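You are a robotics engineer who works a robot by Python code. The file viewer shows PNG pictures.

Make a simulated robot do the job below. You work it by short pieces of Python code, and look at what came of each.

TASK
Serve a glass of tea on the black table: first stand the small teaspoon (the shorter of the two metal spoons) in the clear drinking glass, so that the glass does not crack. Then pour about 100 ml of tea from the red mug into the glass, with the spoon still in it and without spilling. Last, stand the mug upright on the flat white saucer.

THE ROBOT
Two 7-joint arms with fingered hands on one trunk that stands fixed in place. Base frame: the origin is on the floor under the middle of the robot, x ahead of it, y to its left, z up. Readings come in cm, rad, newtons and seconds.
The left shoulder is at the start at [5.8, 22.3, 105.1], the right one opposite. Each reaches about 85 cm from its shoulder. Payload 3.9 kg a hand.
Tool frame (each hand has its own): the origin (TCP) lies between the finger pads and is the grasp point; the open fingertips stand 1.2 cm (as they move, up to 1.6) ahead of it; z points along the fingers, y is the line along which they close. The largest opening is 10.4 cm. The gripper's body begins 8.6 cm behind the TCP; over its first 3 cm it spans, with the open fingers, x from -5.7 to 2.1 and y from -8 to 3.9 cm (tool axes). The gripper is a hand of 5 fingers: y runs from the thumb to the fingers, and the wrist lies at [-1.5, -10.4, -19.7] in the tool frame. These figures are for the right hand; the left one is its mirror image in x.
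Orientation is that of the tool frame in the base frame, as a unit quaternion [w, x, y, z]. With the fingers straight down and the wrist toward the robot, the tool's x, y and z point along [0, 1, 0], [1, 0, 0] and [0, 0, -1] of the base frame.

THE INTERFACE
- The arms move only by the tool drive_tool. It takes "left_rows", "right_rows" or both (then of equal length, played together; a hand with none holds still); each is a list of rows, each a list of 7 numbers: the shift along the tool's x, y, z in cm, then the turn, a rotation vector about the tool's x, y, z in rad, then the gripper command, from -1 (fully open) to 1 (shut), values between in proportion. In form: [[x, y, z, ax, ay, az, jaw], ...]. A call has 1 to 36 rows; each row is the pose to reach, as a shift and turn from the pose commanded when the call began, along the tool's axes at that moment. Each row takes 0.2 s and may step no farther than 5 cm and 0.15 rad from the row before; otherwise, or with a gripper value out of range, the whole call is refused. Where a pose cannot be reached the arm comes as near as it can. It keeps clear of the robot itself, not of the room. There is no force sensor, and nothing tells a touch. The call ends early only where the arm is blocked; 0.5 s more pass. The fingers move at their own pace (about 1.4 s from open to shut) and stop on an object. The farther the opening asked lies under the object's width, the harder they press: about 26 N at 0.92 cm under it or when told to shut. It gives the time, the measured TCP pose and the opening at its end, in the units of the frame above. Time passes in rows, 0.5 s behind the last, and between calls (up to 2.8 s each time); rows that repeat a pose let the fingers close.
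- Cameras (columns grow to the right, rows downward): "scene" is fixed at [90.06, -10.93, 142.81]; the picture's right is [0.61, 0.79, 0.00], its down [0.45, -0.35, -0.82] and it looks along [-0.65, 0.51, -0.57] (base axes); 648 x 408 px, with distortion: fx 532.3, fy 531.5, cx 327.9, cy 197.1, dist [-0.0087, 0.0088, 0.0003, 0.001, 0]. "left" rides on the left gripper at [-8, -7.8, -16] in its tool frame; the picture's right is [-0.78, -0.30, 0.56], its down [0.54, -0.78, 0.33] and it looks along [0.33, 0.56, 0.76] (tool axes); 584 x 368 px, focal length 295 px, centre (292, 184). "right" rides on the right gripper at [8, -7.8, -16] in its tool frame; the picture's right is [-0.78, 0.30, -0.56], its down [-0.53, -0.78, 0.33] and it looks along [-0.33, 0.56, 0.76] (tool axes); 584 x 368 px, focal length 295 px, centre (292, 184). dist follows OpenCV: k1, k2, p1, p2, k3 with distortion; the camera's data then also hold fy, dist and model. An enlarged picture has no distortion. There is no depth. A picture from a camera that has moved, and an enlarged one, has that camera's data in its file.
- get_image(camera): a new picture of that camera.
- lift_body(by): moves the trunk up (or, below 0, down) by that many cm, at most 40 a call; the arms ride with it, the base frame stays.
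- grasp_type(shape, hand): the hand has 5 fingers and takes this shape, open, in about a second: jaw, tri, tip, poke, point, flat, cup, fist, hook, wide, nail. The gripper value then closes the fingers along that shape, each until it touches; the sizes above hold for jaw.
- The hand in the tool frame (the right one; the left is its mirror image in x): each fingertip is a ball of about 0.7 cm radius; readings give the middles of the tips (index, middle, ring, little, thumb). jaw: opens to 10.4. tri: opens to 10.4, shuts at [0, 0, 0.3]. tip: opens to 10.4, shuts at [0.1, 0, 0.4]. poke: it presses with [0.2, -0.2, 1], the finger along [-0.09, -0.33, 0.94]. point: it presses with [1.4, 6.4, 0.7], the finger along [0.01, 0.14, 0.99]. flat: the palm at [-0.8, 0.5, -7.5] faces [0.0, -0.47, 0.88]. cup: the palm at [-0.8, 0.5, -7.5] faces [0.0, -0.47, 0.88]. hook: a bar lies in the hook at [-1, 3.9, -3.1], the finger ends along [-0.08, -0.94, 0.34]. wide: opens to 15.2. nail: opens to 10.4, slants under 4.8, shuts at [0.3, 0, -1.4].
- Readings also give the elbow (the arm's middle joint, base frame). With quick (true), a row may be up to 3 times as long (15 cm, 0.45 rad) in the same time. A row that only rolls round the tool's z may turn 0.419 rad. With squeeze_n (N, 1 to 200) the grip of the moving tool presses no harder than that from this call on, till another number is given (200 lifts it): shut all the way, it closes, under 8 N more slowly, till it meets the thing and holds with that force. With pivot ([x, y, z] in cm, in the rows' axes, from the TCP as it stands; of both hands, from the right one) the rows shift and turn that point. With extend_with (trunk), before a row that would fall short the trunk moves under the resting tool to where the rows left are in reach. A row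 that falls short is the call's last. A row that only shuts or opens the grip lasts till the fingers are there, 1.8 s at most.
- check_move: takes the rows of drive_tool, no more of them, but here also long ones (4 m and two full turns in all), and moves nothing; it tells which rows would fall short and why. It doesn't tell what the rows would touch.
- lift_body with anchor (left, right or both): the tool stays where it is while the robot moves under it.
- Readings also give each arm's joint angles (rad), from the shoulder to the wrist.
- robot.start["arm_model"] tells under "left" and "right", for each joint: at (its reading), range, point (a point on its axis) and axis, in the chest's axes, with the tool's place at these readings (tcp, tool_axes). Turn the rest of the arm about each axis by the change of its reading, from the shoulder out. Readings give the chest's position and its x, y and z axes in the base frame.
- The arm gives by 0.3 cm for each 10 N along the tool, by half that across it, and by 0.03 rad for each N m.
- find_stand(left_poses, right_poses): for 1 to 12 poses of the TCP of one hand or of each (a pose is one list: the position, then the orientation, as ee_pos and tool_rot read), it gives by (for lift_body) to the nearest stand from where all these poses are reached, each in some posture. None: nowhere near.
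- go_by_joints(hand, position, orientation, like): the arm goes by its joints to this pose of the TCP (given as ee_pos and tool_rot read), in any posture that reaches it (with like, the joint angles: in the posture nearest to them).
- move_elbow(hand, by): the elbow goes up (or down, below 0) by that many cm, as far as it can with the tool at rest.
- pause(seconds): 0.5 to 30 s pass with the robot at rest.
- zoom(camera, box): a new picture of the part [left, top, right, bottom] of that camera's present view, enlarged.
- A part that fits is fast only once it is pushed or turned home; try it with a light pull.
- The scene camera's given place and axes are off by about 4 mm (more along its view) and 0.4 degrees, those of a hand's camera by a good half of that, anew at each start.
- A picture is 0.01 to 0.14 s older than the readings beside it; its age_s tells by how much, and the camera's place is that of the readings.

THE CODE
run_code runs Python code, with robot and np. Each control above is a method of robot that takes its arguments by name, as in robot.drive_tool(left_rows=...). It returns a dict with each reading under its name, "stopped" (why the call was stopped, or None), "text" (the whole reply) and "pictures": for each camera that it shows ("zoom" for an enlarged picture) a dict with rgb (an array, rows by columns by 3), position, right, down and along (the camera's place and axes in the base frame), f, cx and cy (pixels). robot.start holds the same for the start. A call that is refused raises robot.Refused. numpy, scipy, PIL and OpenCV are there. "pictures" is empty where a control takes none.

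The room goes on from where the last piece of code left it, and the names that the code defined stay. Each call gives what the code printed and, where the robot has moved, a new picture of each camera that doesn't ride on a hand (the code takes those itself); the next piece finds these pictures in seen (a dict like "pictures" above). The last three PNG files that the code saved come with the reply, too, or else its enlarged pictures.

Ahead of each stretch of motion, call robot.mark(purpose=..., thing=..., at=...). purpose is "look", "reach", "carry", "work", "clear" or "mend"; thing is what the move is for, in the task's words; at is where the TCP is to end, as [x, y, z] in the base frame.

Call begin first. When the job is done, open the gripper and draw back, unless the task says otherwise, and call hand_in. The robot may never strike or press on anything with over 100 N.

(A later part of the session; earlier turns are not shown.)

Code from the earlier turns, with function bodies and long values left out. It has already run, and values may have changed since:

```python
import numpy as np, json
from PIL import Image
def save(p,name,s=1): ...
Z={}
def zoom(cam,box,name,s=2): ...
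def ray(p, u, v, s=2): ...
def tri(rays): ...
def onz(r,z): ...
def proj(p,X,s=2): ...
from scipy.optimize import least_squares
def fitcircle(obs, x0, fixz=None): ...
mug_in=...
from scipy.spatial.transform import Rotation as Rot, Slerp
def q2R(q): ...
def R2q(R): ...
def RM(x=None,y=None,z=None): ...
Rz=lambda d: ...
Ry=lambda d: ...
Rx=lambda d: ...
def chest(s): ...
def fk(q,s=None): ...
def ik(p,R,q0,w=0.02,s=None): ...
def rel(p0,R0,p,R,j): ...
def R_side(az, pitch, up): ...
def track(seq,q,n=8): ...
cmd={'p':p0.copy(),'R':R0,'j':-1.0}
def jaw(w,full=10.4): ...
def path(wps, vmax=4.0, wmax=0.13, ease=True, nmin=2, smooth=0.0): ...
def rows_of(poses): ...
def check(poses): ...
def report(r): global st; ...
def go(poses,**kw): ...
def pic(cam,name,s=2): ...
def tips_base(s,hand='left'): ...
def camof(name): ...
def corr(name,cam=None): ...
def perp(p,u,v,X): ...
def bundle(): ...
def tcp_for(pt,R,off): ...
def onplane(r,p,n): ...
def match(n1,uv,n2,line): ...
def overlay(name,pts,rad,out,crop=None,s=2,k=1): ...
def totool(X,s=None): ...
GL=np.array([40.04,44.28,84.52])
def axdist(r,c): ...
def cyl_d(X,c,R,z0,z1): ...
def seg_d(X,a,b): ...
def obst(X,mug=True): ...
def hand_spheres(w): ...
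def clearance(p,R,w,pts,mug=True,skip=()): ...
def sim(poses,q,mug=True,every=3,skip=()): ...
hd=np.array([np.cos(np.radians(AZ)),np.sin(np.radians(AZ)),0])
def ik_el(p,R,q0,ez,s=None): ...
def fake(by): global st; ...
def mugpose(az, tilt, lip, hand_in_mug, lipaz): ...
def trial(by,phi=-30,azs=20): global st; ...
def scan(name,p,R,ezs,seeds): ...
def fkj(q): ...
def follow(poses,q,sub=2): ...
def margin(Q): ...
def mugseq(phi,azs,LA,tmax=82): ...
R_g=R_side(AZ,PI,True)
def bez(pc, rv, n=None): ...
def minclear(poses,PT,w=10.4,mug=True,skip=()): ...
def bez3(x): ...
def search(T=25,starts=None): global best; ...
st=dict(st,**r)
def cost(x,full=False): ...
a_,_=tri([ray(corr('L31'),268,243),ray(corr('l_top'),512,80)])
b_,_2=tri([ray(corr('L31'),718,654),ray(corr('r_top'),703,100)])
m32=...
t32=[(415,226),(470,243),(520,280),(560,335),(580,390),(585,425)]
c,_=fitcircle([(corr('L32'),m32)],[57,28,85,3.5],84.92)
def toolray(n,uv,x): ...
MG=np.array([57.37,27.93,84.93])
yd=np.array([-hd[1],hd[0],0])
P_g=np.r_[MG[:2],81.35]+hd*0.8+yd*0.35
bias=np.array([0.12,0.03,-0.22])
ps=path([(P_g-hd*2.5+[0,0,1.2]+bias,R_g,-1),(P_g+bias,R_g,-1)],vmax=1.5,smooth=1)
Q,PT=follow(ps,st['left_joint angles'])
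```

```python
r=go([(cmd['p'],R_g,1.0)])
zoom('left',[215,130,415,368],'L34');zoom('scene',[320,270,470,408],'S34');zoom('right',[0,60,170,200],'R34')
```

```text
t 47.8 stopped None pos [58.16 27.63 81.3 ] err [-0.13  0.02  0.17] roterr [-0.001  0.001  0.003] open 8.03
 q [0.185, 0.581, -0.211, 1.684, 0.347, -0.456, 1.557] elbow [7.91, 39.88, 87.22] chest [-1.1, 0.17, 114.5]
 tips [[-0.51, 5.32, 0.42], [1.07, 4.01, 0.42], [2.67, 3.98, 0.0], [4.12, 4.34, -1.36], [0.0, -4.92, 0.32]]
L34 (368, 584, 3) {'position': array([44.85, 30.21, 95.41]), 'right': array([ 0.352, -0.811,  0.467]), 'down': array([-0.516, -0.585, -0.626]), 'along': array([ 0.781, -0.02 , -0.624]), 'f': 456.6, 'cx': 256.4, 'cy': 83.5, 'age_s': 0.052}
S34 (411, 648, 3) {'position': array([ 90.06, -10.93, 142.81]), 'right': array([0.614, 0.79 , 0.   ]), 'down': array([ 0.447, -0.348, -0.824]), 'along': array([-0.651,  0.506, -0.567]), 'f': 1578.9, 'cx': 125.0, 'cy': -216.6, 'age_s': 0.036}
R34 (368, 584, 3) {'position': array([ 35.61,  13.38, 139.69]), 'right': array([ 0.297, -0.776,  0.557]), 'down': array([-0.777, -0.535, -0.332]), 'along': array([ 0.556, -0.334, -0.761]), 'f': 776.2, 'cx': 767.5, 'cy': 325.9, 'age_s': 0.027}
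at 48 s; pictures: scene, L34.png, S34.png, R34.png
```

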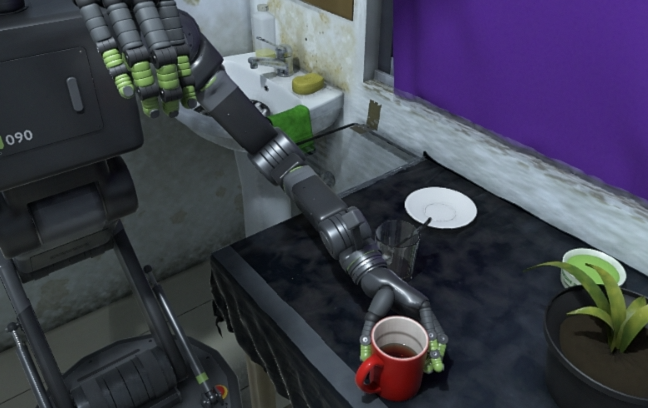

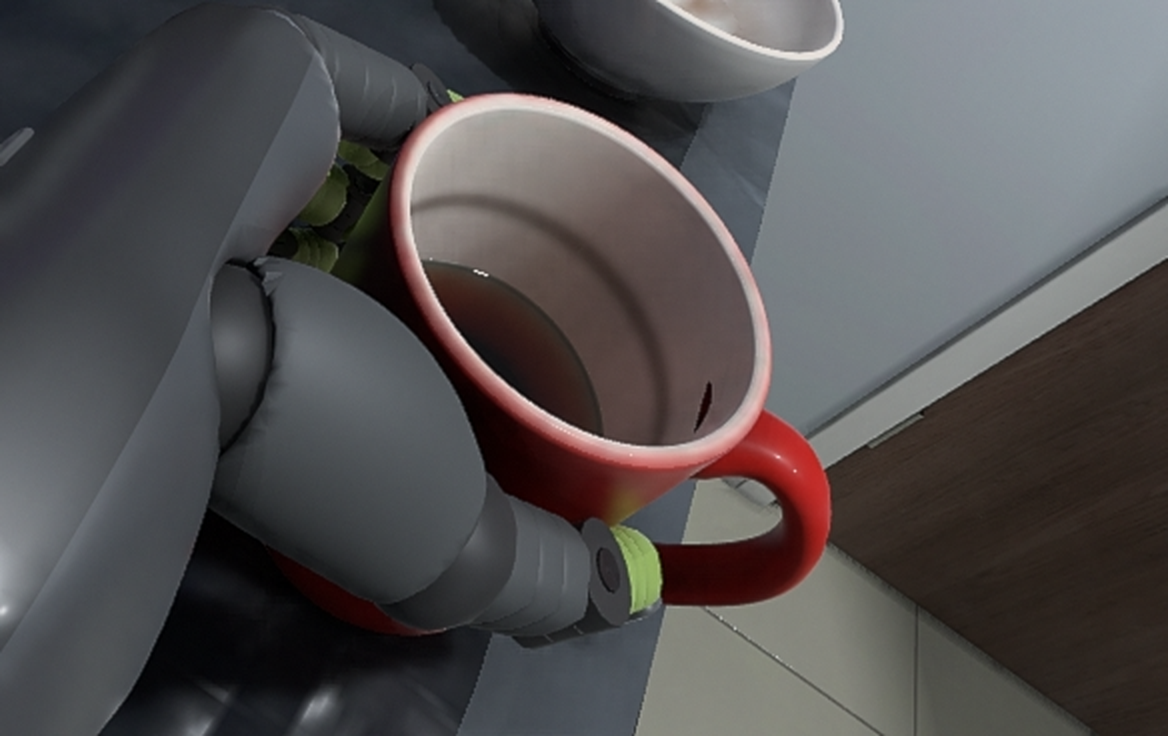

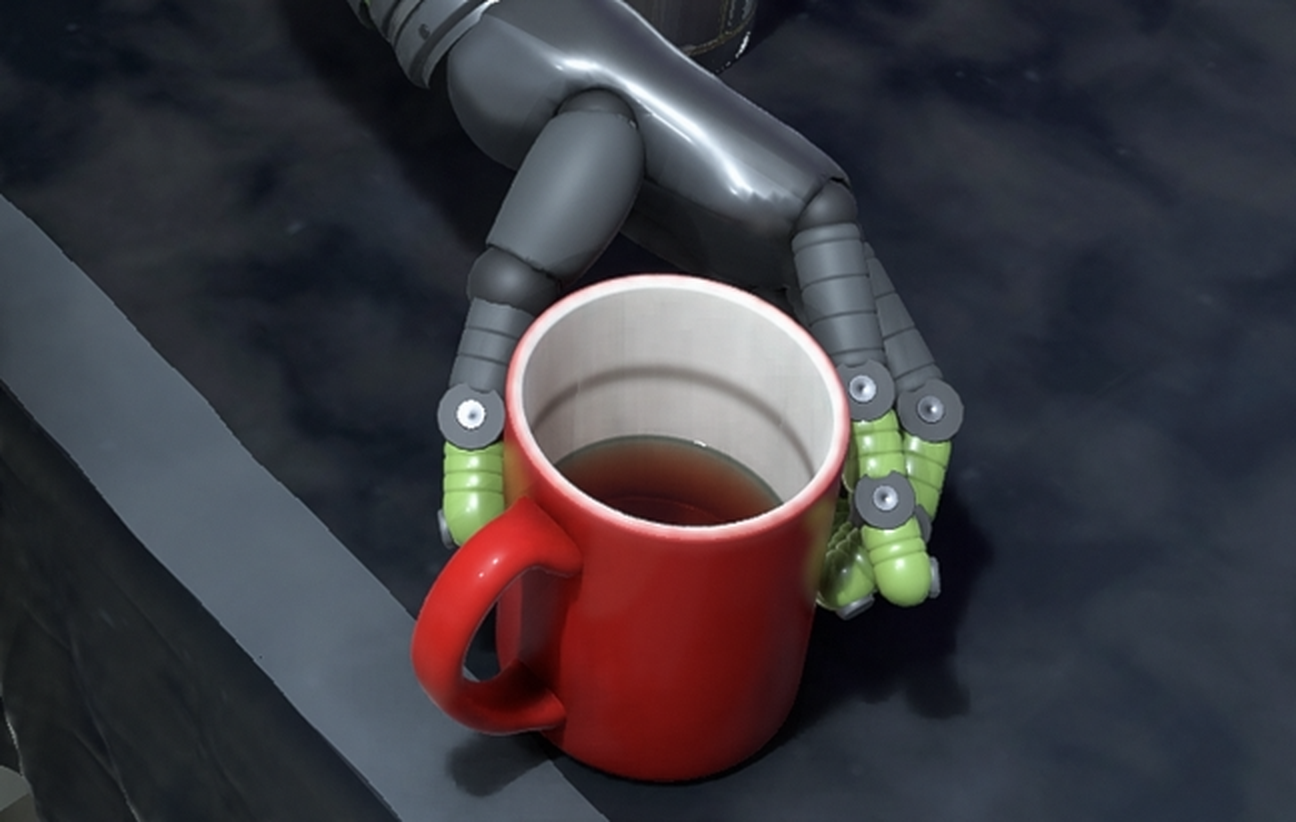

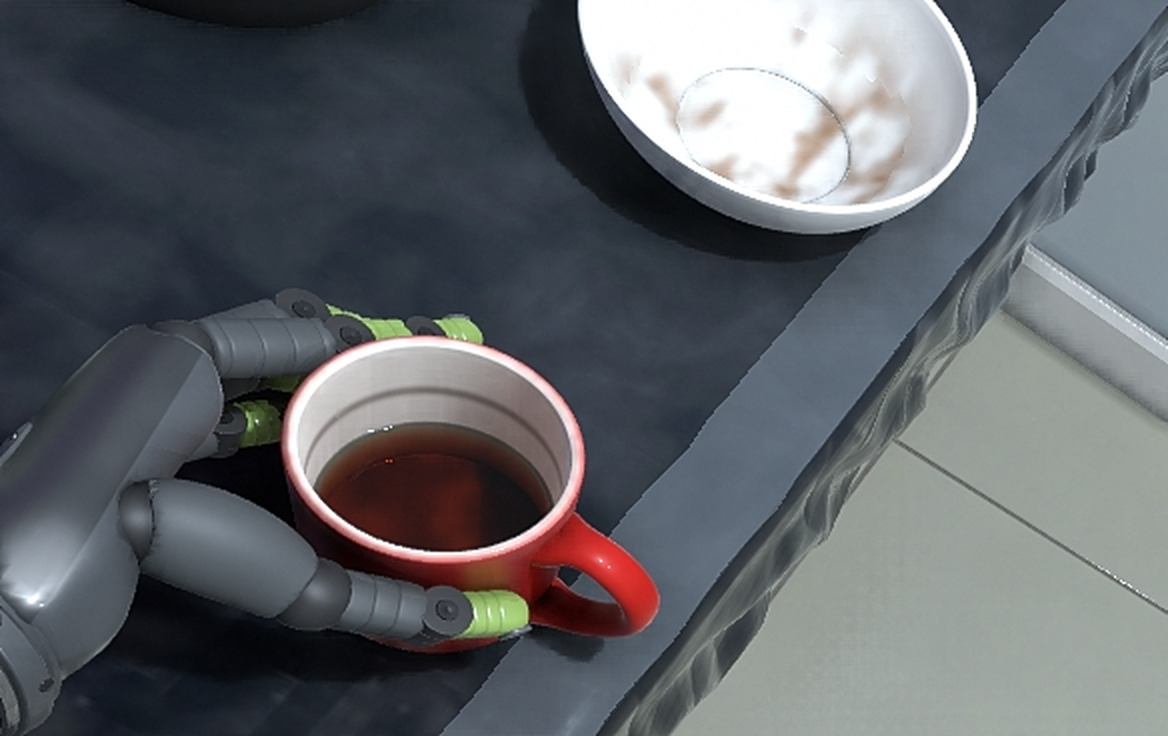

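```python
st34=dict(st)
m34=[(412,195),(430,135),(500,108),(590,128),(680,195),(740,280),(756,355),(720,420),(645,446),(560,420),(470,345),(422,260)]
print(fitcircle([(corr('L34'),m34)],[57,28,85,3.5],84.93))
robot.mark(purpose='carry',thing='red mug',at=[37,46,92])
r=go([(cmd['p']+np.array([0,0,h]),R_g,1.0) for h in (0.2,0.7,1.5,2.3,2.8,3.0)])
zoom('left',[215,130,415,368],'L35');zoom('scene',[320,260,470,398],'S35')
```

```text
(array([57.27, 27.79, 84.9 ,  3.57]), np.float64(0.052))
t 49.5 stopped None pos [58.12 27.48 84.36] err [-0.17 -0.13  0.23] roterr [-0.001  0.001  0.003] open 7.37
 q [0.201, 0.604, -0.192, 1.758, 0.368, -0.541, 1.567] elbow [8.61, 40.46, 87.44] chest [-0.96, 0.25, 114.41]
 tips [[-0.5, 4.55, 0.56], [1.17, 4.15, 0.35], [2.77, 4.19, 0.02], [4.14, 4.39, -1.31], [0.05, -4.28, 0.35]]
L35 (368, 584, 3) {'position': array([44.86, 30.39, 98.38]), 'right': array([ 0.353, -0.811,  0.467]), 'down': array([-0.516, -0.585, -0.625]), 'along': array([ 0.78 , -0.021, -0.625]), 'f': 456.6, 'cx': 256.4, 'cy': 83.5, 'age_s': 0.042}
S35 (411, 648, 3) {'position': array([ 90.06, -10.93, 142.81]), 'right': array([0.614, 0.79 , 0.   ]), 'down': array([ 0.447, -0.348, -0.824]), 'along': array([-0.651,  0.506, -0.567]), 'f': 1579.9, 'cx': 124.9, 'cy': -187.2, 'age_s': 0.026}
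at 50 s; pictures: scene, L35.png, S35.png
```

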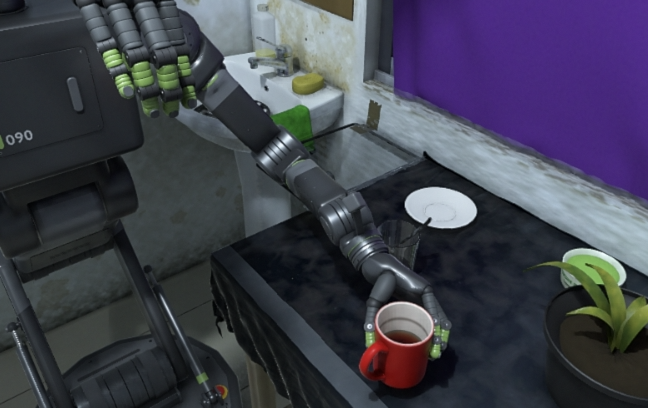

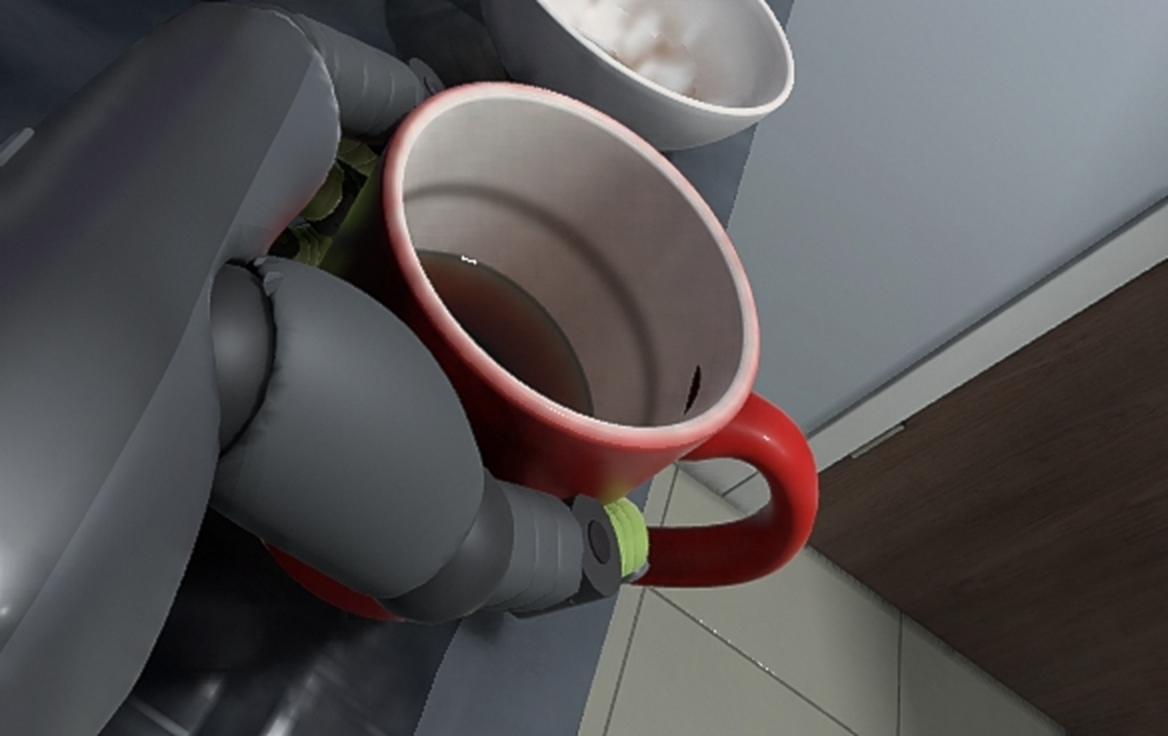

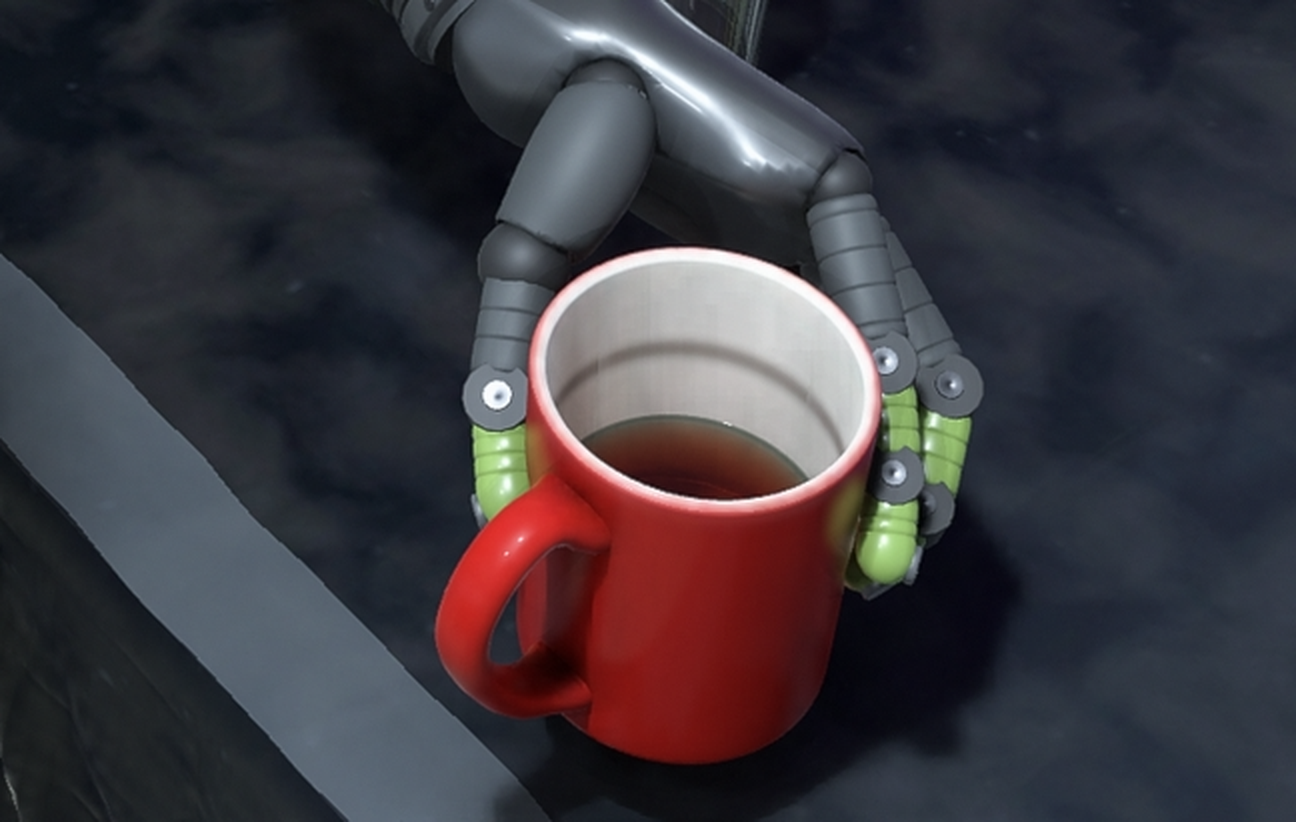

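```python
def fitmug(rim,sil=(),c0=None,a0=(0,0,1.),R=3.57):
    a0=np.array(a0,float);e1=np.cross(a0,[0.3,1,0]);e1/=np.linalg.norm(e1);e2=np.cross(a0,e1)
    RR=[[ray(corr(n),*uv) for uv in pl] for n,pl in rim];SS=[[ray(corr(n),*uv) for uv in pl] for n,pl in sil]
    def un(x):
        a=a0+x[3]*e1+x[4]*e2;return x[:3],a/np.linalg.norm(a)
    def res(x):
        c,a=un(x);o=[]
        for rs in RR:
            for r_ in rs:
                X=onplane(r_,c,a);v=X-c;n_=np.linalg.norm(v);t=np.cross(a,v/n_);m=np.cross(t,r_[1]);m/=np.linalg.norm(m)
                o.append((n_-R)*abs(m@v/n_))
        for rs in SS:
            for o_,d in rs:
                m=np.cross(d,a);m/=np.linalg.norm(m);dist=abs((o_-c)@m)
                s_=np.linalg.lstsq(np.c_[d,-a],c-o_,rcond=None)[0][1]
                o.append(dist-(3.97+0.02*s_))
        return o
    s=least_squares(res,np.r_[c0,0,0]);c,a=un(s.x)
    print('mug',c.round(2),'axis',a.round(3),'tilt',np.degrees(np.arccos(a[2])).round(1),'rms',np.std(s.fun).round(3),'| tool',totool(c).round(2),q2R(st['left_tool_rot']).inv().apply(a).round(3))
    return c,a
m35=[(403,185),(422,125),(490,97),(580,117),(670,182),(728,265),(743,338),(710,402),(635,427),(550,402),(462,330),(414,250)]
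s35=[(546,365),(580,298),(685,262),(780,285),(845,340),(866,400),(835,465),(735,502),(630,478),(565,420)]
c,a=fitmug([('L35',m35),('S35',s35)],[('S35',[(518,630),(838,600),(826,670),(862,495)])],c0=[57.4,28,88])
c,a=fitmug([('L35',m35)],c0=[57.4,28,88])
c,a=fitmug([('S35',s35)],[('S35',[(518,630),(838,600),(826,670),(862,495)])],c0=[57.4,28,88])
print(R_g.inv().apply([0,0,1]))
```

```text
mug [57.51 28.17 87.78] axis [0.011 0.001 1.   ] tilt 0.6 rms 0.051 | tool [-2.71  0.03 -2.28] [-0.909  0.007 -0.416]
mug [57.42 28.24 87.9 ] axis [ 0.011 -0.012  1.   ] tilt 0.9 rms 0.023 | tool [-2.77  0.01 -2.44] [-0.913 -0.001 -0.407]
mug [57.38 28.29 87.54] axis [ 0.012 -0.004  1.   ] tilt 0.7 rms 0.035 | tool [-2.42  0.01 -2.34] [-0.911  0.005 -0.413]
[-0.906  0.    -0.423]
at 50 s; pictures: none, as the robot has not moved
```

```python
def Vmug(theta,H,Rt=3.55,Rb=3.35,head=0):
    z=np.linspace(0,H,300);R=Rt+(Rb-Rt)*z/H   # z depth under rim
    th=np.radians(theta)
    x0=Rt-(z*np.cos(th)+head)/np.sin(th)
    x=np.clip(x0/R,-1,1);A=R**2*(np.arccos(x)-x*np.sqrt(1-x*x))
    return np.trapezoid(A,z)
for H in (8.3,8.6,8.9):
    z=np.linspace(5.22,H,100);V0=np.trapezoid(np.pi*(3.55-0.2*z/H)**2,z)
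    print(H,round(V0),[(t,round(V0-Vmug(t,H))) for t in (54,56,60,65,70,72,74,76,78,80,82)])
mc_t=np.array([-2.7,0.02,-2.33]);ma_t=np.array([-0.909,0.003,-0.415]);ma_t/=np.linalg.norm(ma_t)
def mug_frame():
    f=np.array([0,0,1.])-ma_t*ma_t[2];f/=np.linalg.norm(f)
    f=Rot.from_rotvec(ma_t*np.radians(18)).apply(f)     # lip direction, 18 deg toward the fingers
    return RM(x=f,z=ma_t)
def mpose(az,tilt,lip):
    Mt=mug_frame();R=Rz(az)*Ry(tilt)*Mt.inv()
    return np.array(lip,float)-R.apply(mc_t+Mt.apply([3.8,0,0])),R,1
def mugpts():
    Mt=mug_frame();o=[]
    for s_ in (0,1.5,3,4.5,6,7.5,9.3):
        for a_ in np.radians(np.arange(0,360,20)): o.append([(3.97-.02*s_)*np.cos(a_),(3.97-.02*s_)*np.sin(a_),-s_])
    ha=np.radians(-62.5)
    for r_,s_ in [(5.5,0.7),(7,1.7),(7.8,3.7),(7.4,6),(5.8,8)]: o.append([r_*np.cos(ha),r_*np.sin(ha),-s_])
    return mc_t+Mt.apply(np.array(o))
def mugclear(poses):
    Mp=mugpts();w={}
    for i,(p,R,j) in enumerate(poses):
        for X in p+R.apply(Mp):
            for k,v in obst(X,False).items():
                if k not in w or v<w[k][0]: w[k]=(round(float(v),2),i)
    return w
phi=-30;d=np.array([np.cos(np.radians(phi)),np.sin(np.radians(phi)),0])
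carry=path([mpose(phi,10,[56.5,30,95.5]),mpose(phi,24,GL+[7,-6,13]),mpose(phi,38,GL-0.5*d+[0,-0.5,8.5]),mpose(phi,47,GL-1.9*d+[0,0,3.6])],vmax=2.0,wmax=0.07,smooth=2)
Q,PT=follow(carry,st['left_joint angles']);print(len(carry),margin(Q),Q[-1].round(2),PT[-1,3]);print(minclear(carry,PT,7.6,False));print(mugclear(carry))
save_cmd=dict(cmd);cmd['p'],cmd['R']=carry[-1][:2]
pour=[mpose(phi,t,GL-1.9*d+[0,0,h]) for t,h in zip(np.linspace(47,80,12),np.interp(np.linspace(47,80,12),[47,56,68,80],[3.6,2.5,1.8,1.4]))]
Q2,PT2=follow(pour,Q[-1]);print(margin(Q2),Q2[-1].round(2),PT2[-1,3]);print(minclear(pour,PT2,7.6,False));print(mugclear(pour))
cmd.update(save_cmd);check(carry+pour[2::3])
```

```text
8.3 111 [(54, -16), (56, -5), (60, 16), (65, 40), (70, 61), (72, 69), (74, 77), (76, 83), (78, 90), (80, 95), (82, 100)]
8.6 122 [(54, -16), (56, -4), (60, 19), (65, 45), (70, 68), (72, 76), (74, 84), (76, 92), (78, 98), (80, 105), (82, 110)]
8.9 133 [(54, -15), (56, -3), (60, 21), (65, 49), (70, 74), (72, 83), (74, 92), (76, 100), (78, 107), (80, 114), (82, 120)]
22 [0.55 1.03 1.75 0.34 1.77 0.68 1.38] [-0.6   1.05  0.76  2.13  1.03 -1.32  1.15] [ -5.23   51.456 101.553]
{'glass': (2.3, 'idx', 21), 'spoon': (3.1, 'idx', 18), 'plant': (10.8, 'midPIP', 0), 'wall': (19.5, 'elbow', 11), 'saucer': (9.2, 'ring', 21), 'table': (5.3, 'lit', 0)}
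{'glass': (1.22, 21), 'spoon': (3.16, 14), 'plant': (13.7, 0), 'wall': (24.59, 21), 'saucer': (7.63, 21), 'table': (3.22, 0)}
[0.48 0.79 1.8  0.39 1.61 0.54 1.54] [-0.67  1.77  0.49  1.97  1.25 -1.46  1.46] [  9.242  54.207 118.607]
{'glass': (1.9, 'idx', 3), 'spoon': (3.0, 'idxPIP', 11), 'plant': (18.3, 'idxPIP', 11), 'wall': (16.9, 'elbow', 8), 'saucer': (9.0, 'ring', 3), 'table': (9.4, 'mid', 3)}
{'glass': (0.77, 3), 'spoon': (2.31, 11), 'plant': (18.86, 11), 'wall': (24.39, 6), 'saucer': (7.58, 2), 'table': (6.29, 1)}
every row is in reach
left fingertips at the last pose, as now bent (base frame): [[37.3, 50.0, 86.3], [35.9, 50.8, 86.9], [34.8, 51.8, 87.7], [34.3, 53.0, 89.1], [32.4, 43.4, 89.3]]
at 50 s; pictures: scene
```

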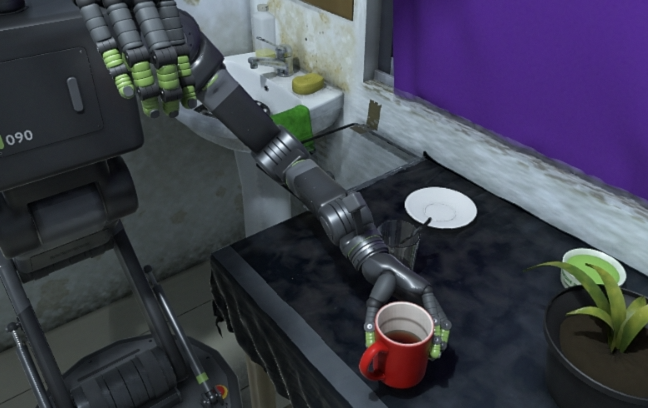

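```python
bias=np.array([0.15,0.08,-0.2])
def B(w): return (w[0]+bias,w[1],w[2])
carry=path([B(mpose(phi,10,[56.5,30,95.5])),B(mpose(phi,24,GL+[7,-6,13])),B(mpose(phi,37,GL-0.5*d+[0,-0.5,9])),B(mpose(phi,45,GL-2.0*d+[0,0,4.8]))],vmax=2.0,wmax=0.07,smooth=2)
print(mugclear(carry))
robot.mark(purpose='carry',thing='red mug',at=carry[-1][0].tolist())
r=go(carry)
zoom('left',[215,130,415,368],'L36');zoom('scene',[335,165,455,290],'S36');pic('left','L37')
```

```text
{'glass': (1.56, 17), 'spoon': (2.98, 15), 'plant': (13.69, 1), 'wall': (24.5, 21), 'saucer': (8.16, 21), 'table': (3.21, 0)}
t 54.7 stopped None pos [34.18 47.16 88.79] err [-0.27 -0.14  0.07] roterr [-0.002 -0.002  0.001] open 7.67
 q [-0.595, 1.028, 0.799, 2.143, 1.045, -1.332, 1.14] elbow [-5.72, 51.15, 101.23] chest [-1.12, 0.32, 114.45]
 tips [[-0.57, 4.88, 0.6], [1.08, 4.07, 0.43], [2.78, 4.32, 0.12], [4.14, 4.39, -1.31], [0.14, -4.31, 0.33]]
L36 (368, 584, 3) {'position': array([ 32.8 ,  43.47, 108.02]), 'right': array([ 0.447, -0.881, -0.155]), 'down': array([-0.864, -0.381, -0.328]), 'along': array([ 0.23 ,  0.281, -0.932]), 'f': 456.6, 'cx': 256.4, 'cy': 83.5, 'age_s': 0.035}
S36 (411, 648, 3) {'position': array([ 90.06, -10.93, 142.81]), 'right': array([0.614, 0.79 , 0.   ]), 'down': array([ 0.447, -0.348, -0.824]), 'along': array([-0.651,  0.506, -0.567]), 'f': 1745.4, 'cx': 103.9, 'cy': 105.4, 'age_s': 0.056}
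at 56 s; pictures: scene, L36.png, S36.png, L37.png
```

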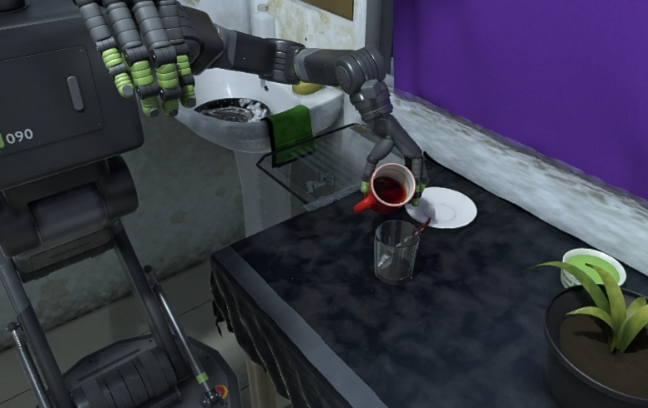

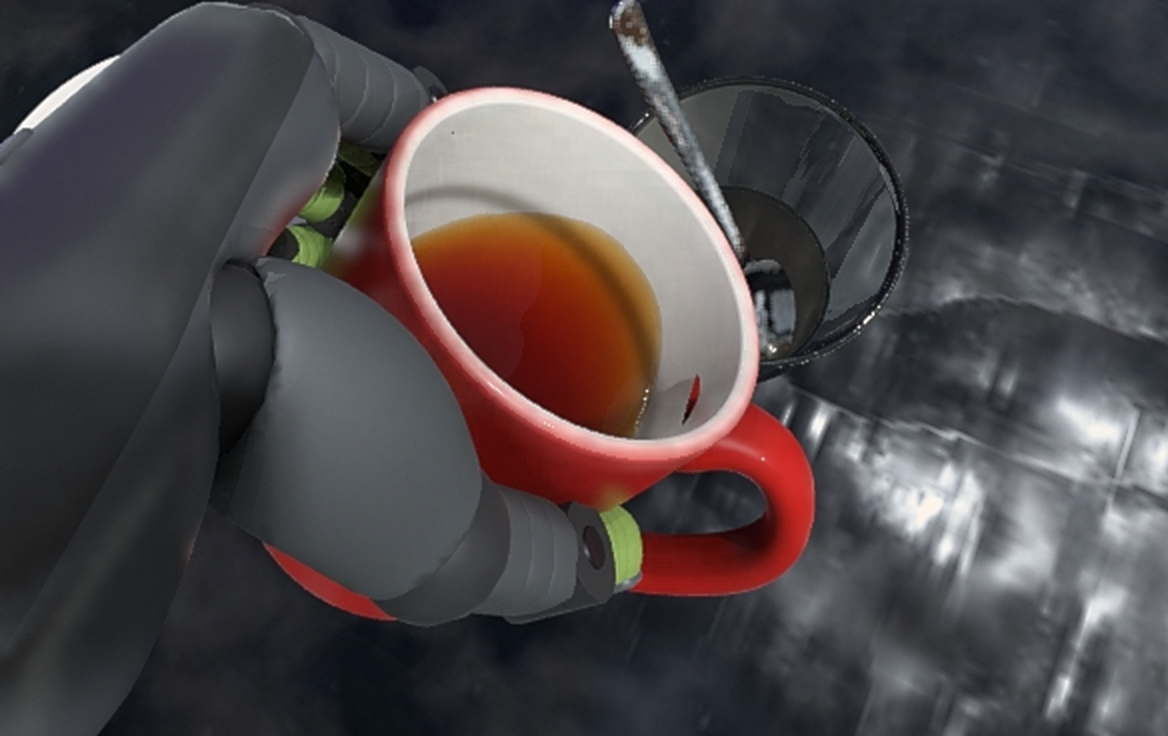

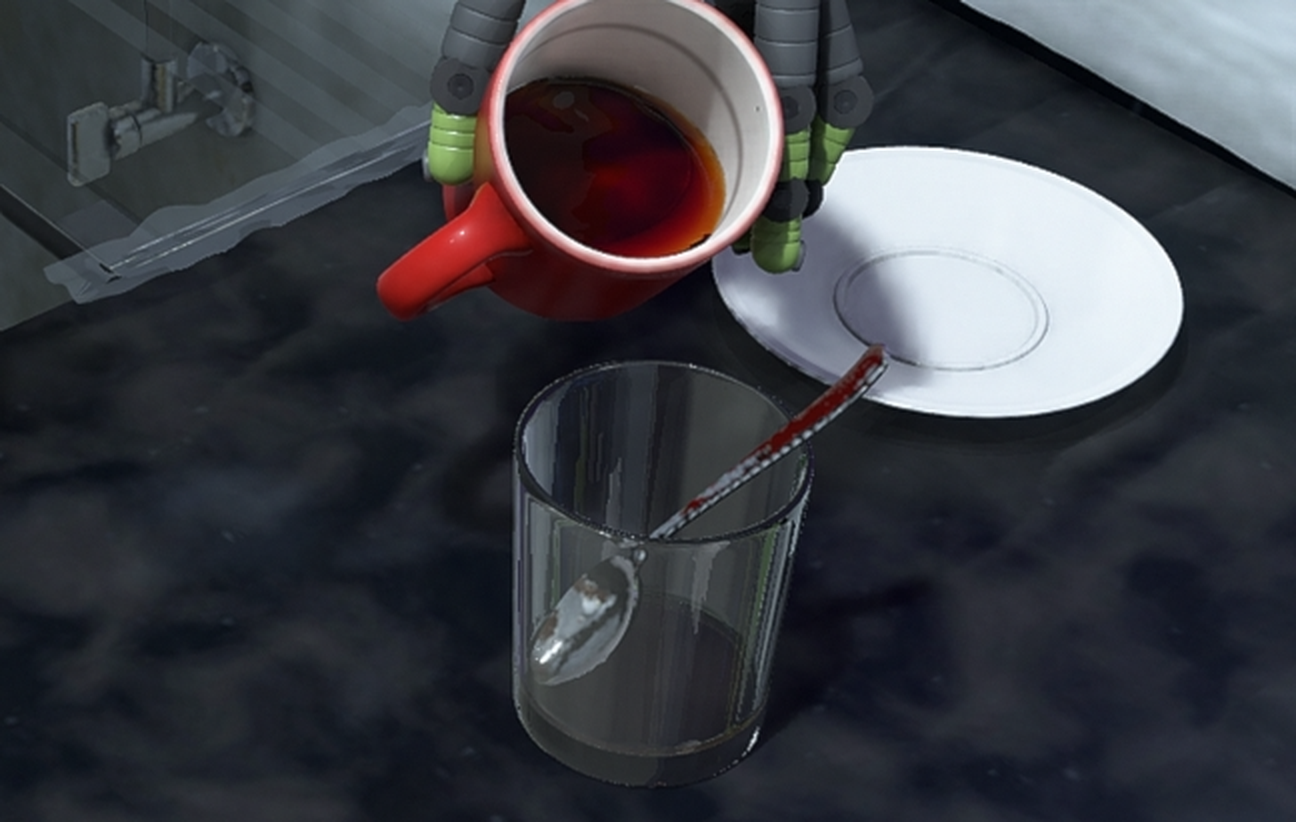

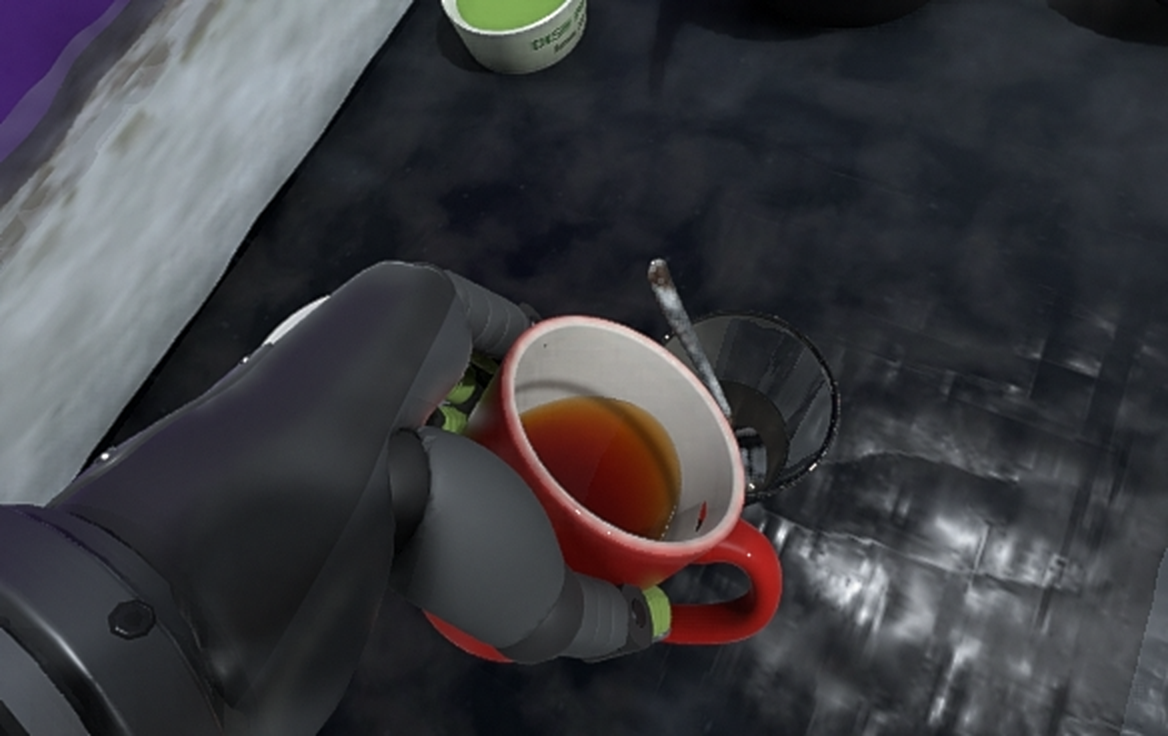

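```python
zoom('scene',[355,155,430,220],'S38')
p=Z['S38'];im=Image.fromarray(np.asarray(p['rgb']).astype(np.uint8)).resize((1296,822),Image.LANCZOS).point(lambda v:int(255*(v/255)**0.45));im.save('S38b.png')
```

```text
S38 (411, 648, 3) {'position': array([ 90.06, -10.93, 142.81]), 'right': array([0.614, 0.79 , 0.   ]), 'down': array([ 0.447, -0.348, -0.824]), 'along': array([-0.651,  0.506, -0.567]), 'f': 3356.4, 'cx': -83.3, 'cy': 266.1, 'age_s': 0.056}
at 56 s; pictures: S38.png, S38b.png
```

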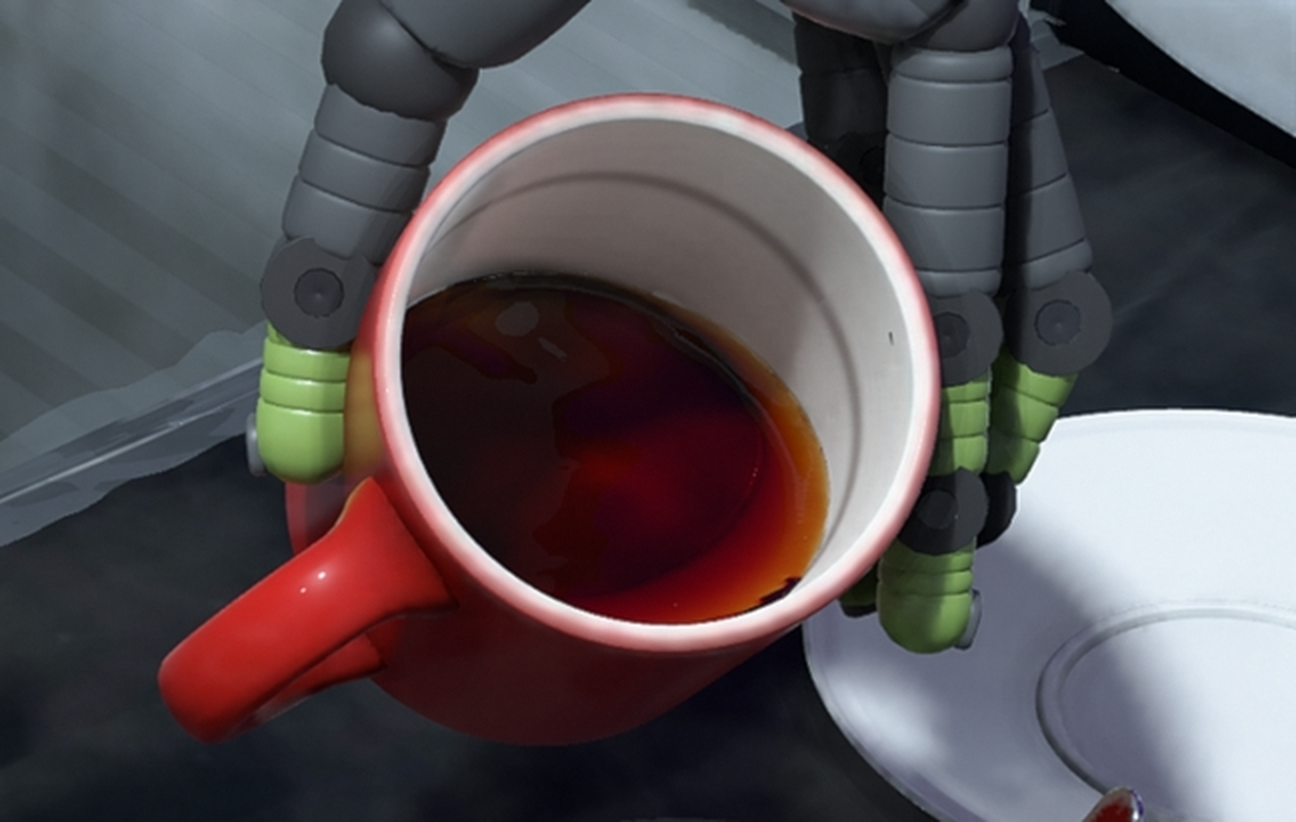

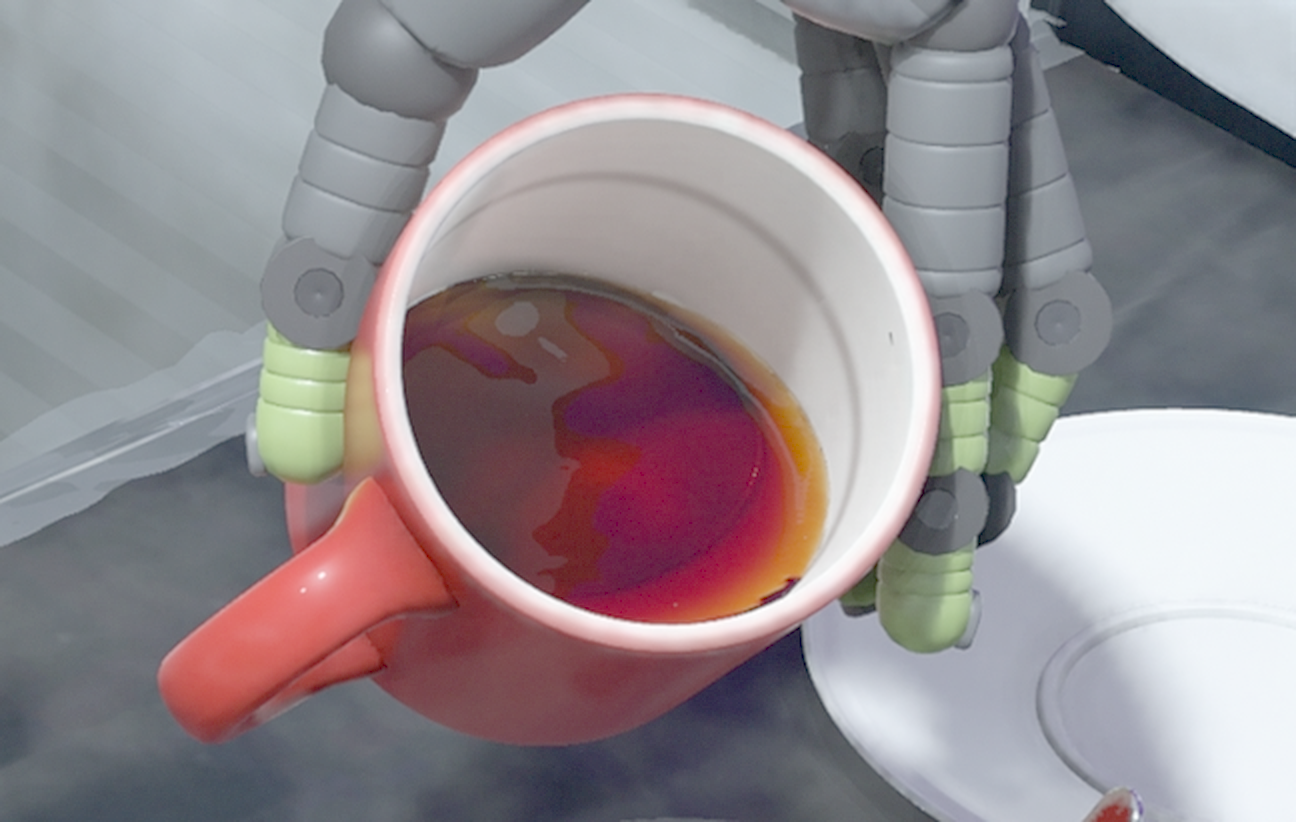

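```python
m36=[(405,190),(424,130),(490,101),(580,121),(670,188),(728,272),(743,348),(710,412),(635,439),(550,412),(462,337),(416,257)]
s38=[(401,360),(430,245),(520,153),(650,117),(790,155),(880,255),(908,380),(875,510),(790,597),(670,625),(540,593),(440,500)]
Rm_=q2R(st['left_tool_rot']);c0=np.array(st['left_ee_pos'])+Rm_.apply(mc_t);a0=Rm_.apply(ma_t)
c,a=fitmug([('L36',m36)],c0=c0,a0=a0)
c,a=fitmug([('S38',s38)],[('S38',[(287,500),(780,638),(690,692)])],c0=c0,a0=a0)
c,a=fitmug([('L36',m36),('S38',s38)],[('S38',[(780,638),(690,692)])],c0=c0,a0=a0)
def wallhit(n,uv,c,a,Rt=3.57,k=0.024):
    o,dd=ray(corr(n),*uv);t0=(c-o)@dd
    tt=np.linspace(t0-4,t0+12,3000);X=o+tt[:,None]*dd;s_=-(X-c)@a;rr=np.linalg.norm(X-c+s_[:,None]*a,axis=1)
    f=rr-(Rt-k*s_);i=np.where((f[:-1]<0)&(f[1:]>=0))[0]
    return (X[i[-1]],s_[i[-1]]) if len(i) else (None,None)
for uv in [(420,298),(470,280),(520,272),(590,277)]: X,s_=wallhit('S38',uv,c,a);print('floor edge',uv,round(s_,2),X[2].round(2))
for n,uv in [('S38',(700,315)),('S38',(780,380)),('S38',(828,480)),('S38',(812,560)),('L36',(430,230)),('L36',(520,212)),('L36',(610,235)),('L36',(661,330)),('L36',(640,425))]: X,s_=wallhit(n,uv,c,a);print('tea',n,uv,round(s_,2),X[2].round(2))
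dn=np.array([0,0,-1.])+a*a[2];dn/=np.linalg.norm(dn);lip=c+3.8*dn;print('lip',lip-GL,'along',(lip-GL)@d,'lat',(lip-GL)@[-d[1],d[0],0],'az',np.degrees(np.arctan2(a[1],a[0])))
g36=[(690,88),(750,76),(830,100),(885,155),(908,230),(890,300),(840,350),(770,380)]
print(fitcircle([(corr('L36'),g36)],[40,44,84.5,4],84.52))
```

```text
mug [35.87 46.35 92.15] axis [ 0.608 -0.379  0.698] tilt 45.8 rms 0.026 | tool [-2.94 -0.18 -2.48] [-0.919 -0.016 -0.394]
mug [35.91 46.41 91.89] axis [ 0.588 -0.435  0.682] tilt 47.0 rms 0.034 | tool [-2.84 -0.06 -2.26] [-0.931 -0.066 -0.36 ]
mug [35.92 46.39 91.92] axis [ 0.598 -0.381  0.705] tilt 45.2 rms 0.033 | tool [-2.86 -0.07 -2.28] [-0.916 -0.026 -0.401]
floor edge (420, 298) 7.79 88.44
floor edge (470, 280) 8.53 88.2
floor edge (520, 272) 8.7 88.17
floor edge (590, 277) 8.68 88.09
tea S38 (700, 315) 7.85 88.07
tea S38 (780, 380) 6.58 88.03
tea S38 (828, 480) 4.61 88.07
tea S38 (812, 560) 3.17 88.09
tea L36 (430, 230) 4.45 88.13
tea L36 (520, 212) 3.08 88.07
tea L36 (610, 235) 2.04 88.08
tea L36 (661, 330) 2.2 88.1
tea L36 (640, 425) 3.06 88.36
lip [-1.862  0.67   4.704] along -1.947902616316888 lat -0.35068173854463663 az -32.53986659838066
(array([39.84, 44.28, 84.6 ,  4.08]), np.float64(0.05))
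at 56 s; pictures: none, as the robot has not moved
```

```python
mc_t=np.array([-2.86,-0.1,-2.33]);ma_t=np.array([-0.917,-0.02,-0.399]);ma_t/=np.linalg.norm(ma_t)
bias=np.array([0.22,0.12,-0.12])
phi=-31;d=np.array([np.cos(np.radians(phi)),np.sin(np.radians(phi)),0]);lt=np.array([-d[1],d[0],0])
def lipat(t): return GL+d*np.interp(t,[45,58,68,79],[-1.9,-1.8,-1.5,-1.0])-0.2*lt+[0,0,np.interp(t,[45,53,58,68,79],[4.7,3.1,2.5,2.0,1.6])]
T=[46,48,50.5,53,55,56.8,58.5,60.2,61.9,63.6,65.3,67,68.7,70.4,72.1,73.8,75.5,77,78.3,79,79,79,79,79,79,78,75,71,67,64,63]
pour=[mpose(phi,t,lipat(t)) for t in T]
Q2,PT2=follow(pour,st['left_joint angles']);print(len(pour),margin(Q2),Q2[20].round(2),np.abs(np.diff(Q2,axis=0)).max());print(minclear(pour,PT2,7.6,False));print(mugclear(pour))
pour=[B(w) for w in pour];print(np.round(rows_of(pour)[:2],3));check(pour)
```

```text
31 [0.48 0.77 1.78 0.38 1.6  0.54 1.51] [-0.67  1.79  0.48  1.97  1.26 -1.43  1.49] 0.11853840739325316
{'glass': (1.8, 'idx', 14), 'spoon': (2.6, 'idxPIP', 19), 'plant': (17.8, 'idxPIP', 19), 'wall': (16.9, 'elbow', 12), 'saucer': (9.1, 'ring', 5), 'table': (9.5, 'mid', 5)}
{'glass': (0.79, 28), 'spoon': (1.93, 19), 'plant': (18.3, 19), 'wall': (24.49, 6), 'saucer': (7.81, 3), 'table': (6.54, 3)}
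[[ 0.046  0.091  0.226  0.009  0.003 -0.014  1.   ]
 [ 0.131  0.144  0.446  0.012  0.036 -0.024  1.   ]]
every row is in reach
left fingertips at the last pose, as now bent (base frame): [[38.0, 50.2, 85.9], [36.1, 50.7, 86.2], [34.9, 51.9, 86.3], [34.0, 53.2, 87.5], [32.0, 43.8, 88.6]]
at 56 s; pictures: scene
```

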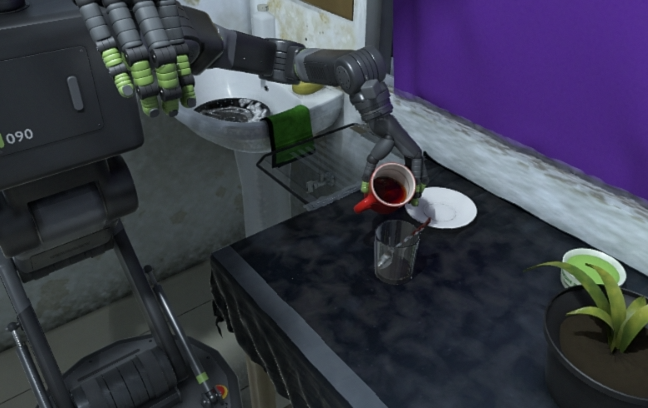

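```python
pour=[(p+[0,0,0.15],R,j) for p,R,j in pour]
robot.mark(purpose='work',thing='red mug',at=pour[-1][0].tolist())
r=go(pour)
zoom('left',[215,130,465,368],'L40');zoom('scene',[335,165,455,290],'S40');zoom('scene',[360,225,435,290],'S41')
```

```text
t 62.2 stopped None pos [34.73 47.13 87.94] err [-0.05 -0.01  0.22] roterr [-0.    -0.003  0.002] open 7.2
 q [-0.527, 1.339, 0.585, 2.089, 1.058, -1.485, 1.325] elbow [0.77, 54.33, 107.62] chest [-1.07, 0.23, 114.28]
 tips [[-0.43, 4.53, 0.57], [1.21, 4.32, 0.43], [2.72, 4.28, -0.02], [4.14, 4.39, -1.31], [0.12, -4.08, 0.3]]
L40 (368, 584, 3) {'position': array([ 38.26,  40.56, 105.97]), 'right': array([ 0.383, -0.835, -0.396]), 'down': array([-0.923, -0.356, -0.143]), 'along': array([-0.021,  0.42 , -0.907]), 'f': 456.6, 'cx': 217.8, 'cy': 83.5, 'age_s': 0.05}
S40 (411, 648, 3) {'position': array([ 90.06, -10.93, 142.81]), 'right': array([0.614, 0.79 , 0.   ]), 'down': array([ 0.447, -0.348, -0.824]), 'along': array([-0.651,  0.506, -0.567]), 'f': 1745.4, 'cx': 103.9, 'cy': 105.4, 'age_s': 0.028}
S41 (411, 648, 3) {'position': array([ 90.06, -10.93, 142.81]), 'right': array([0.614, 0.79 , 0.   ]), 'down': array([ 0.447, -0.348, -0.824]), 'along': array([-0.651,  0.506, -0.567]), 'f': 3356.4, 'cx': -114.9, 'cy': -176.1, 'age_s': 0.029}
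at 63 s; pictures: scene, L40.png, S40.png, S41.png
```

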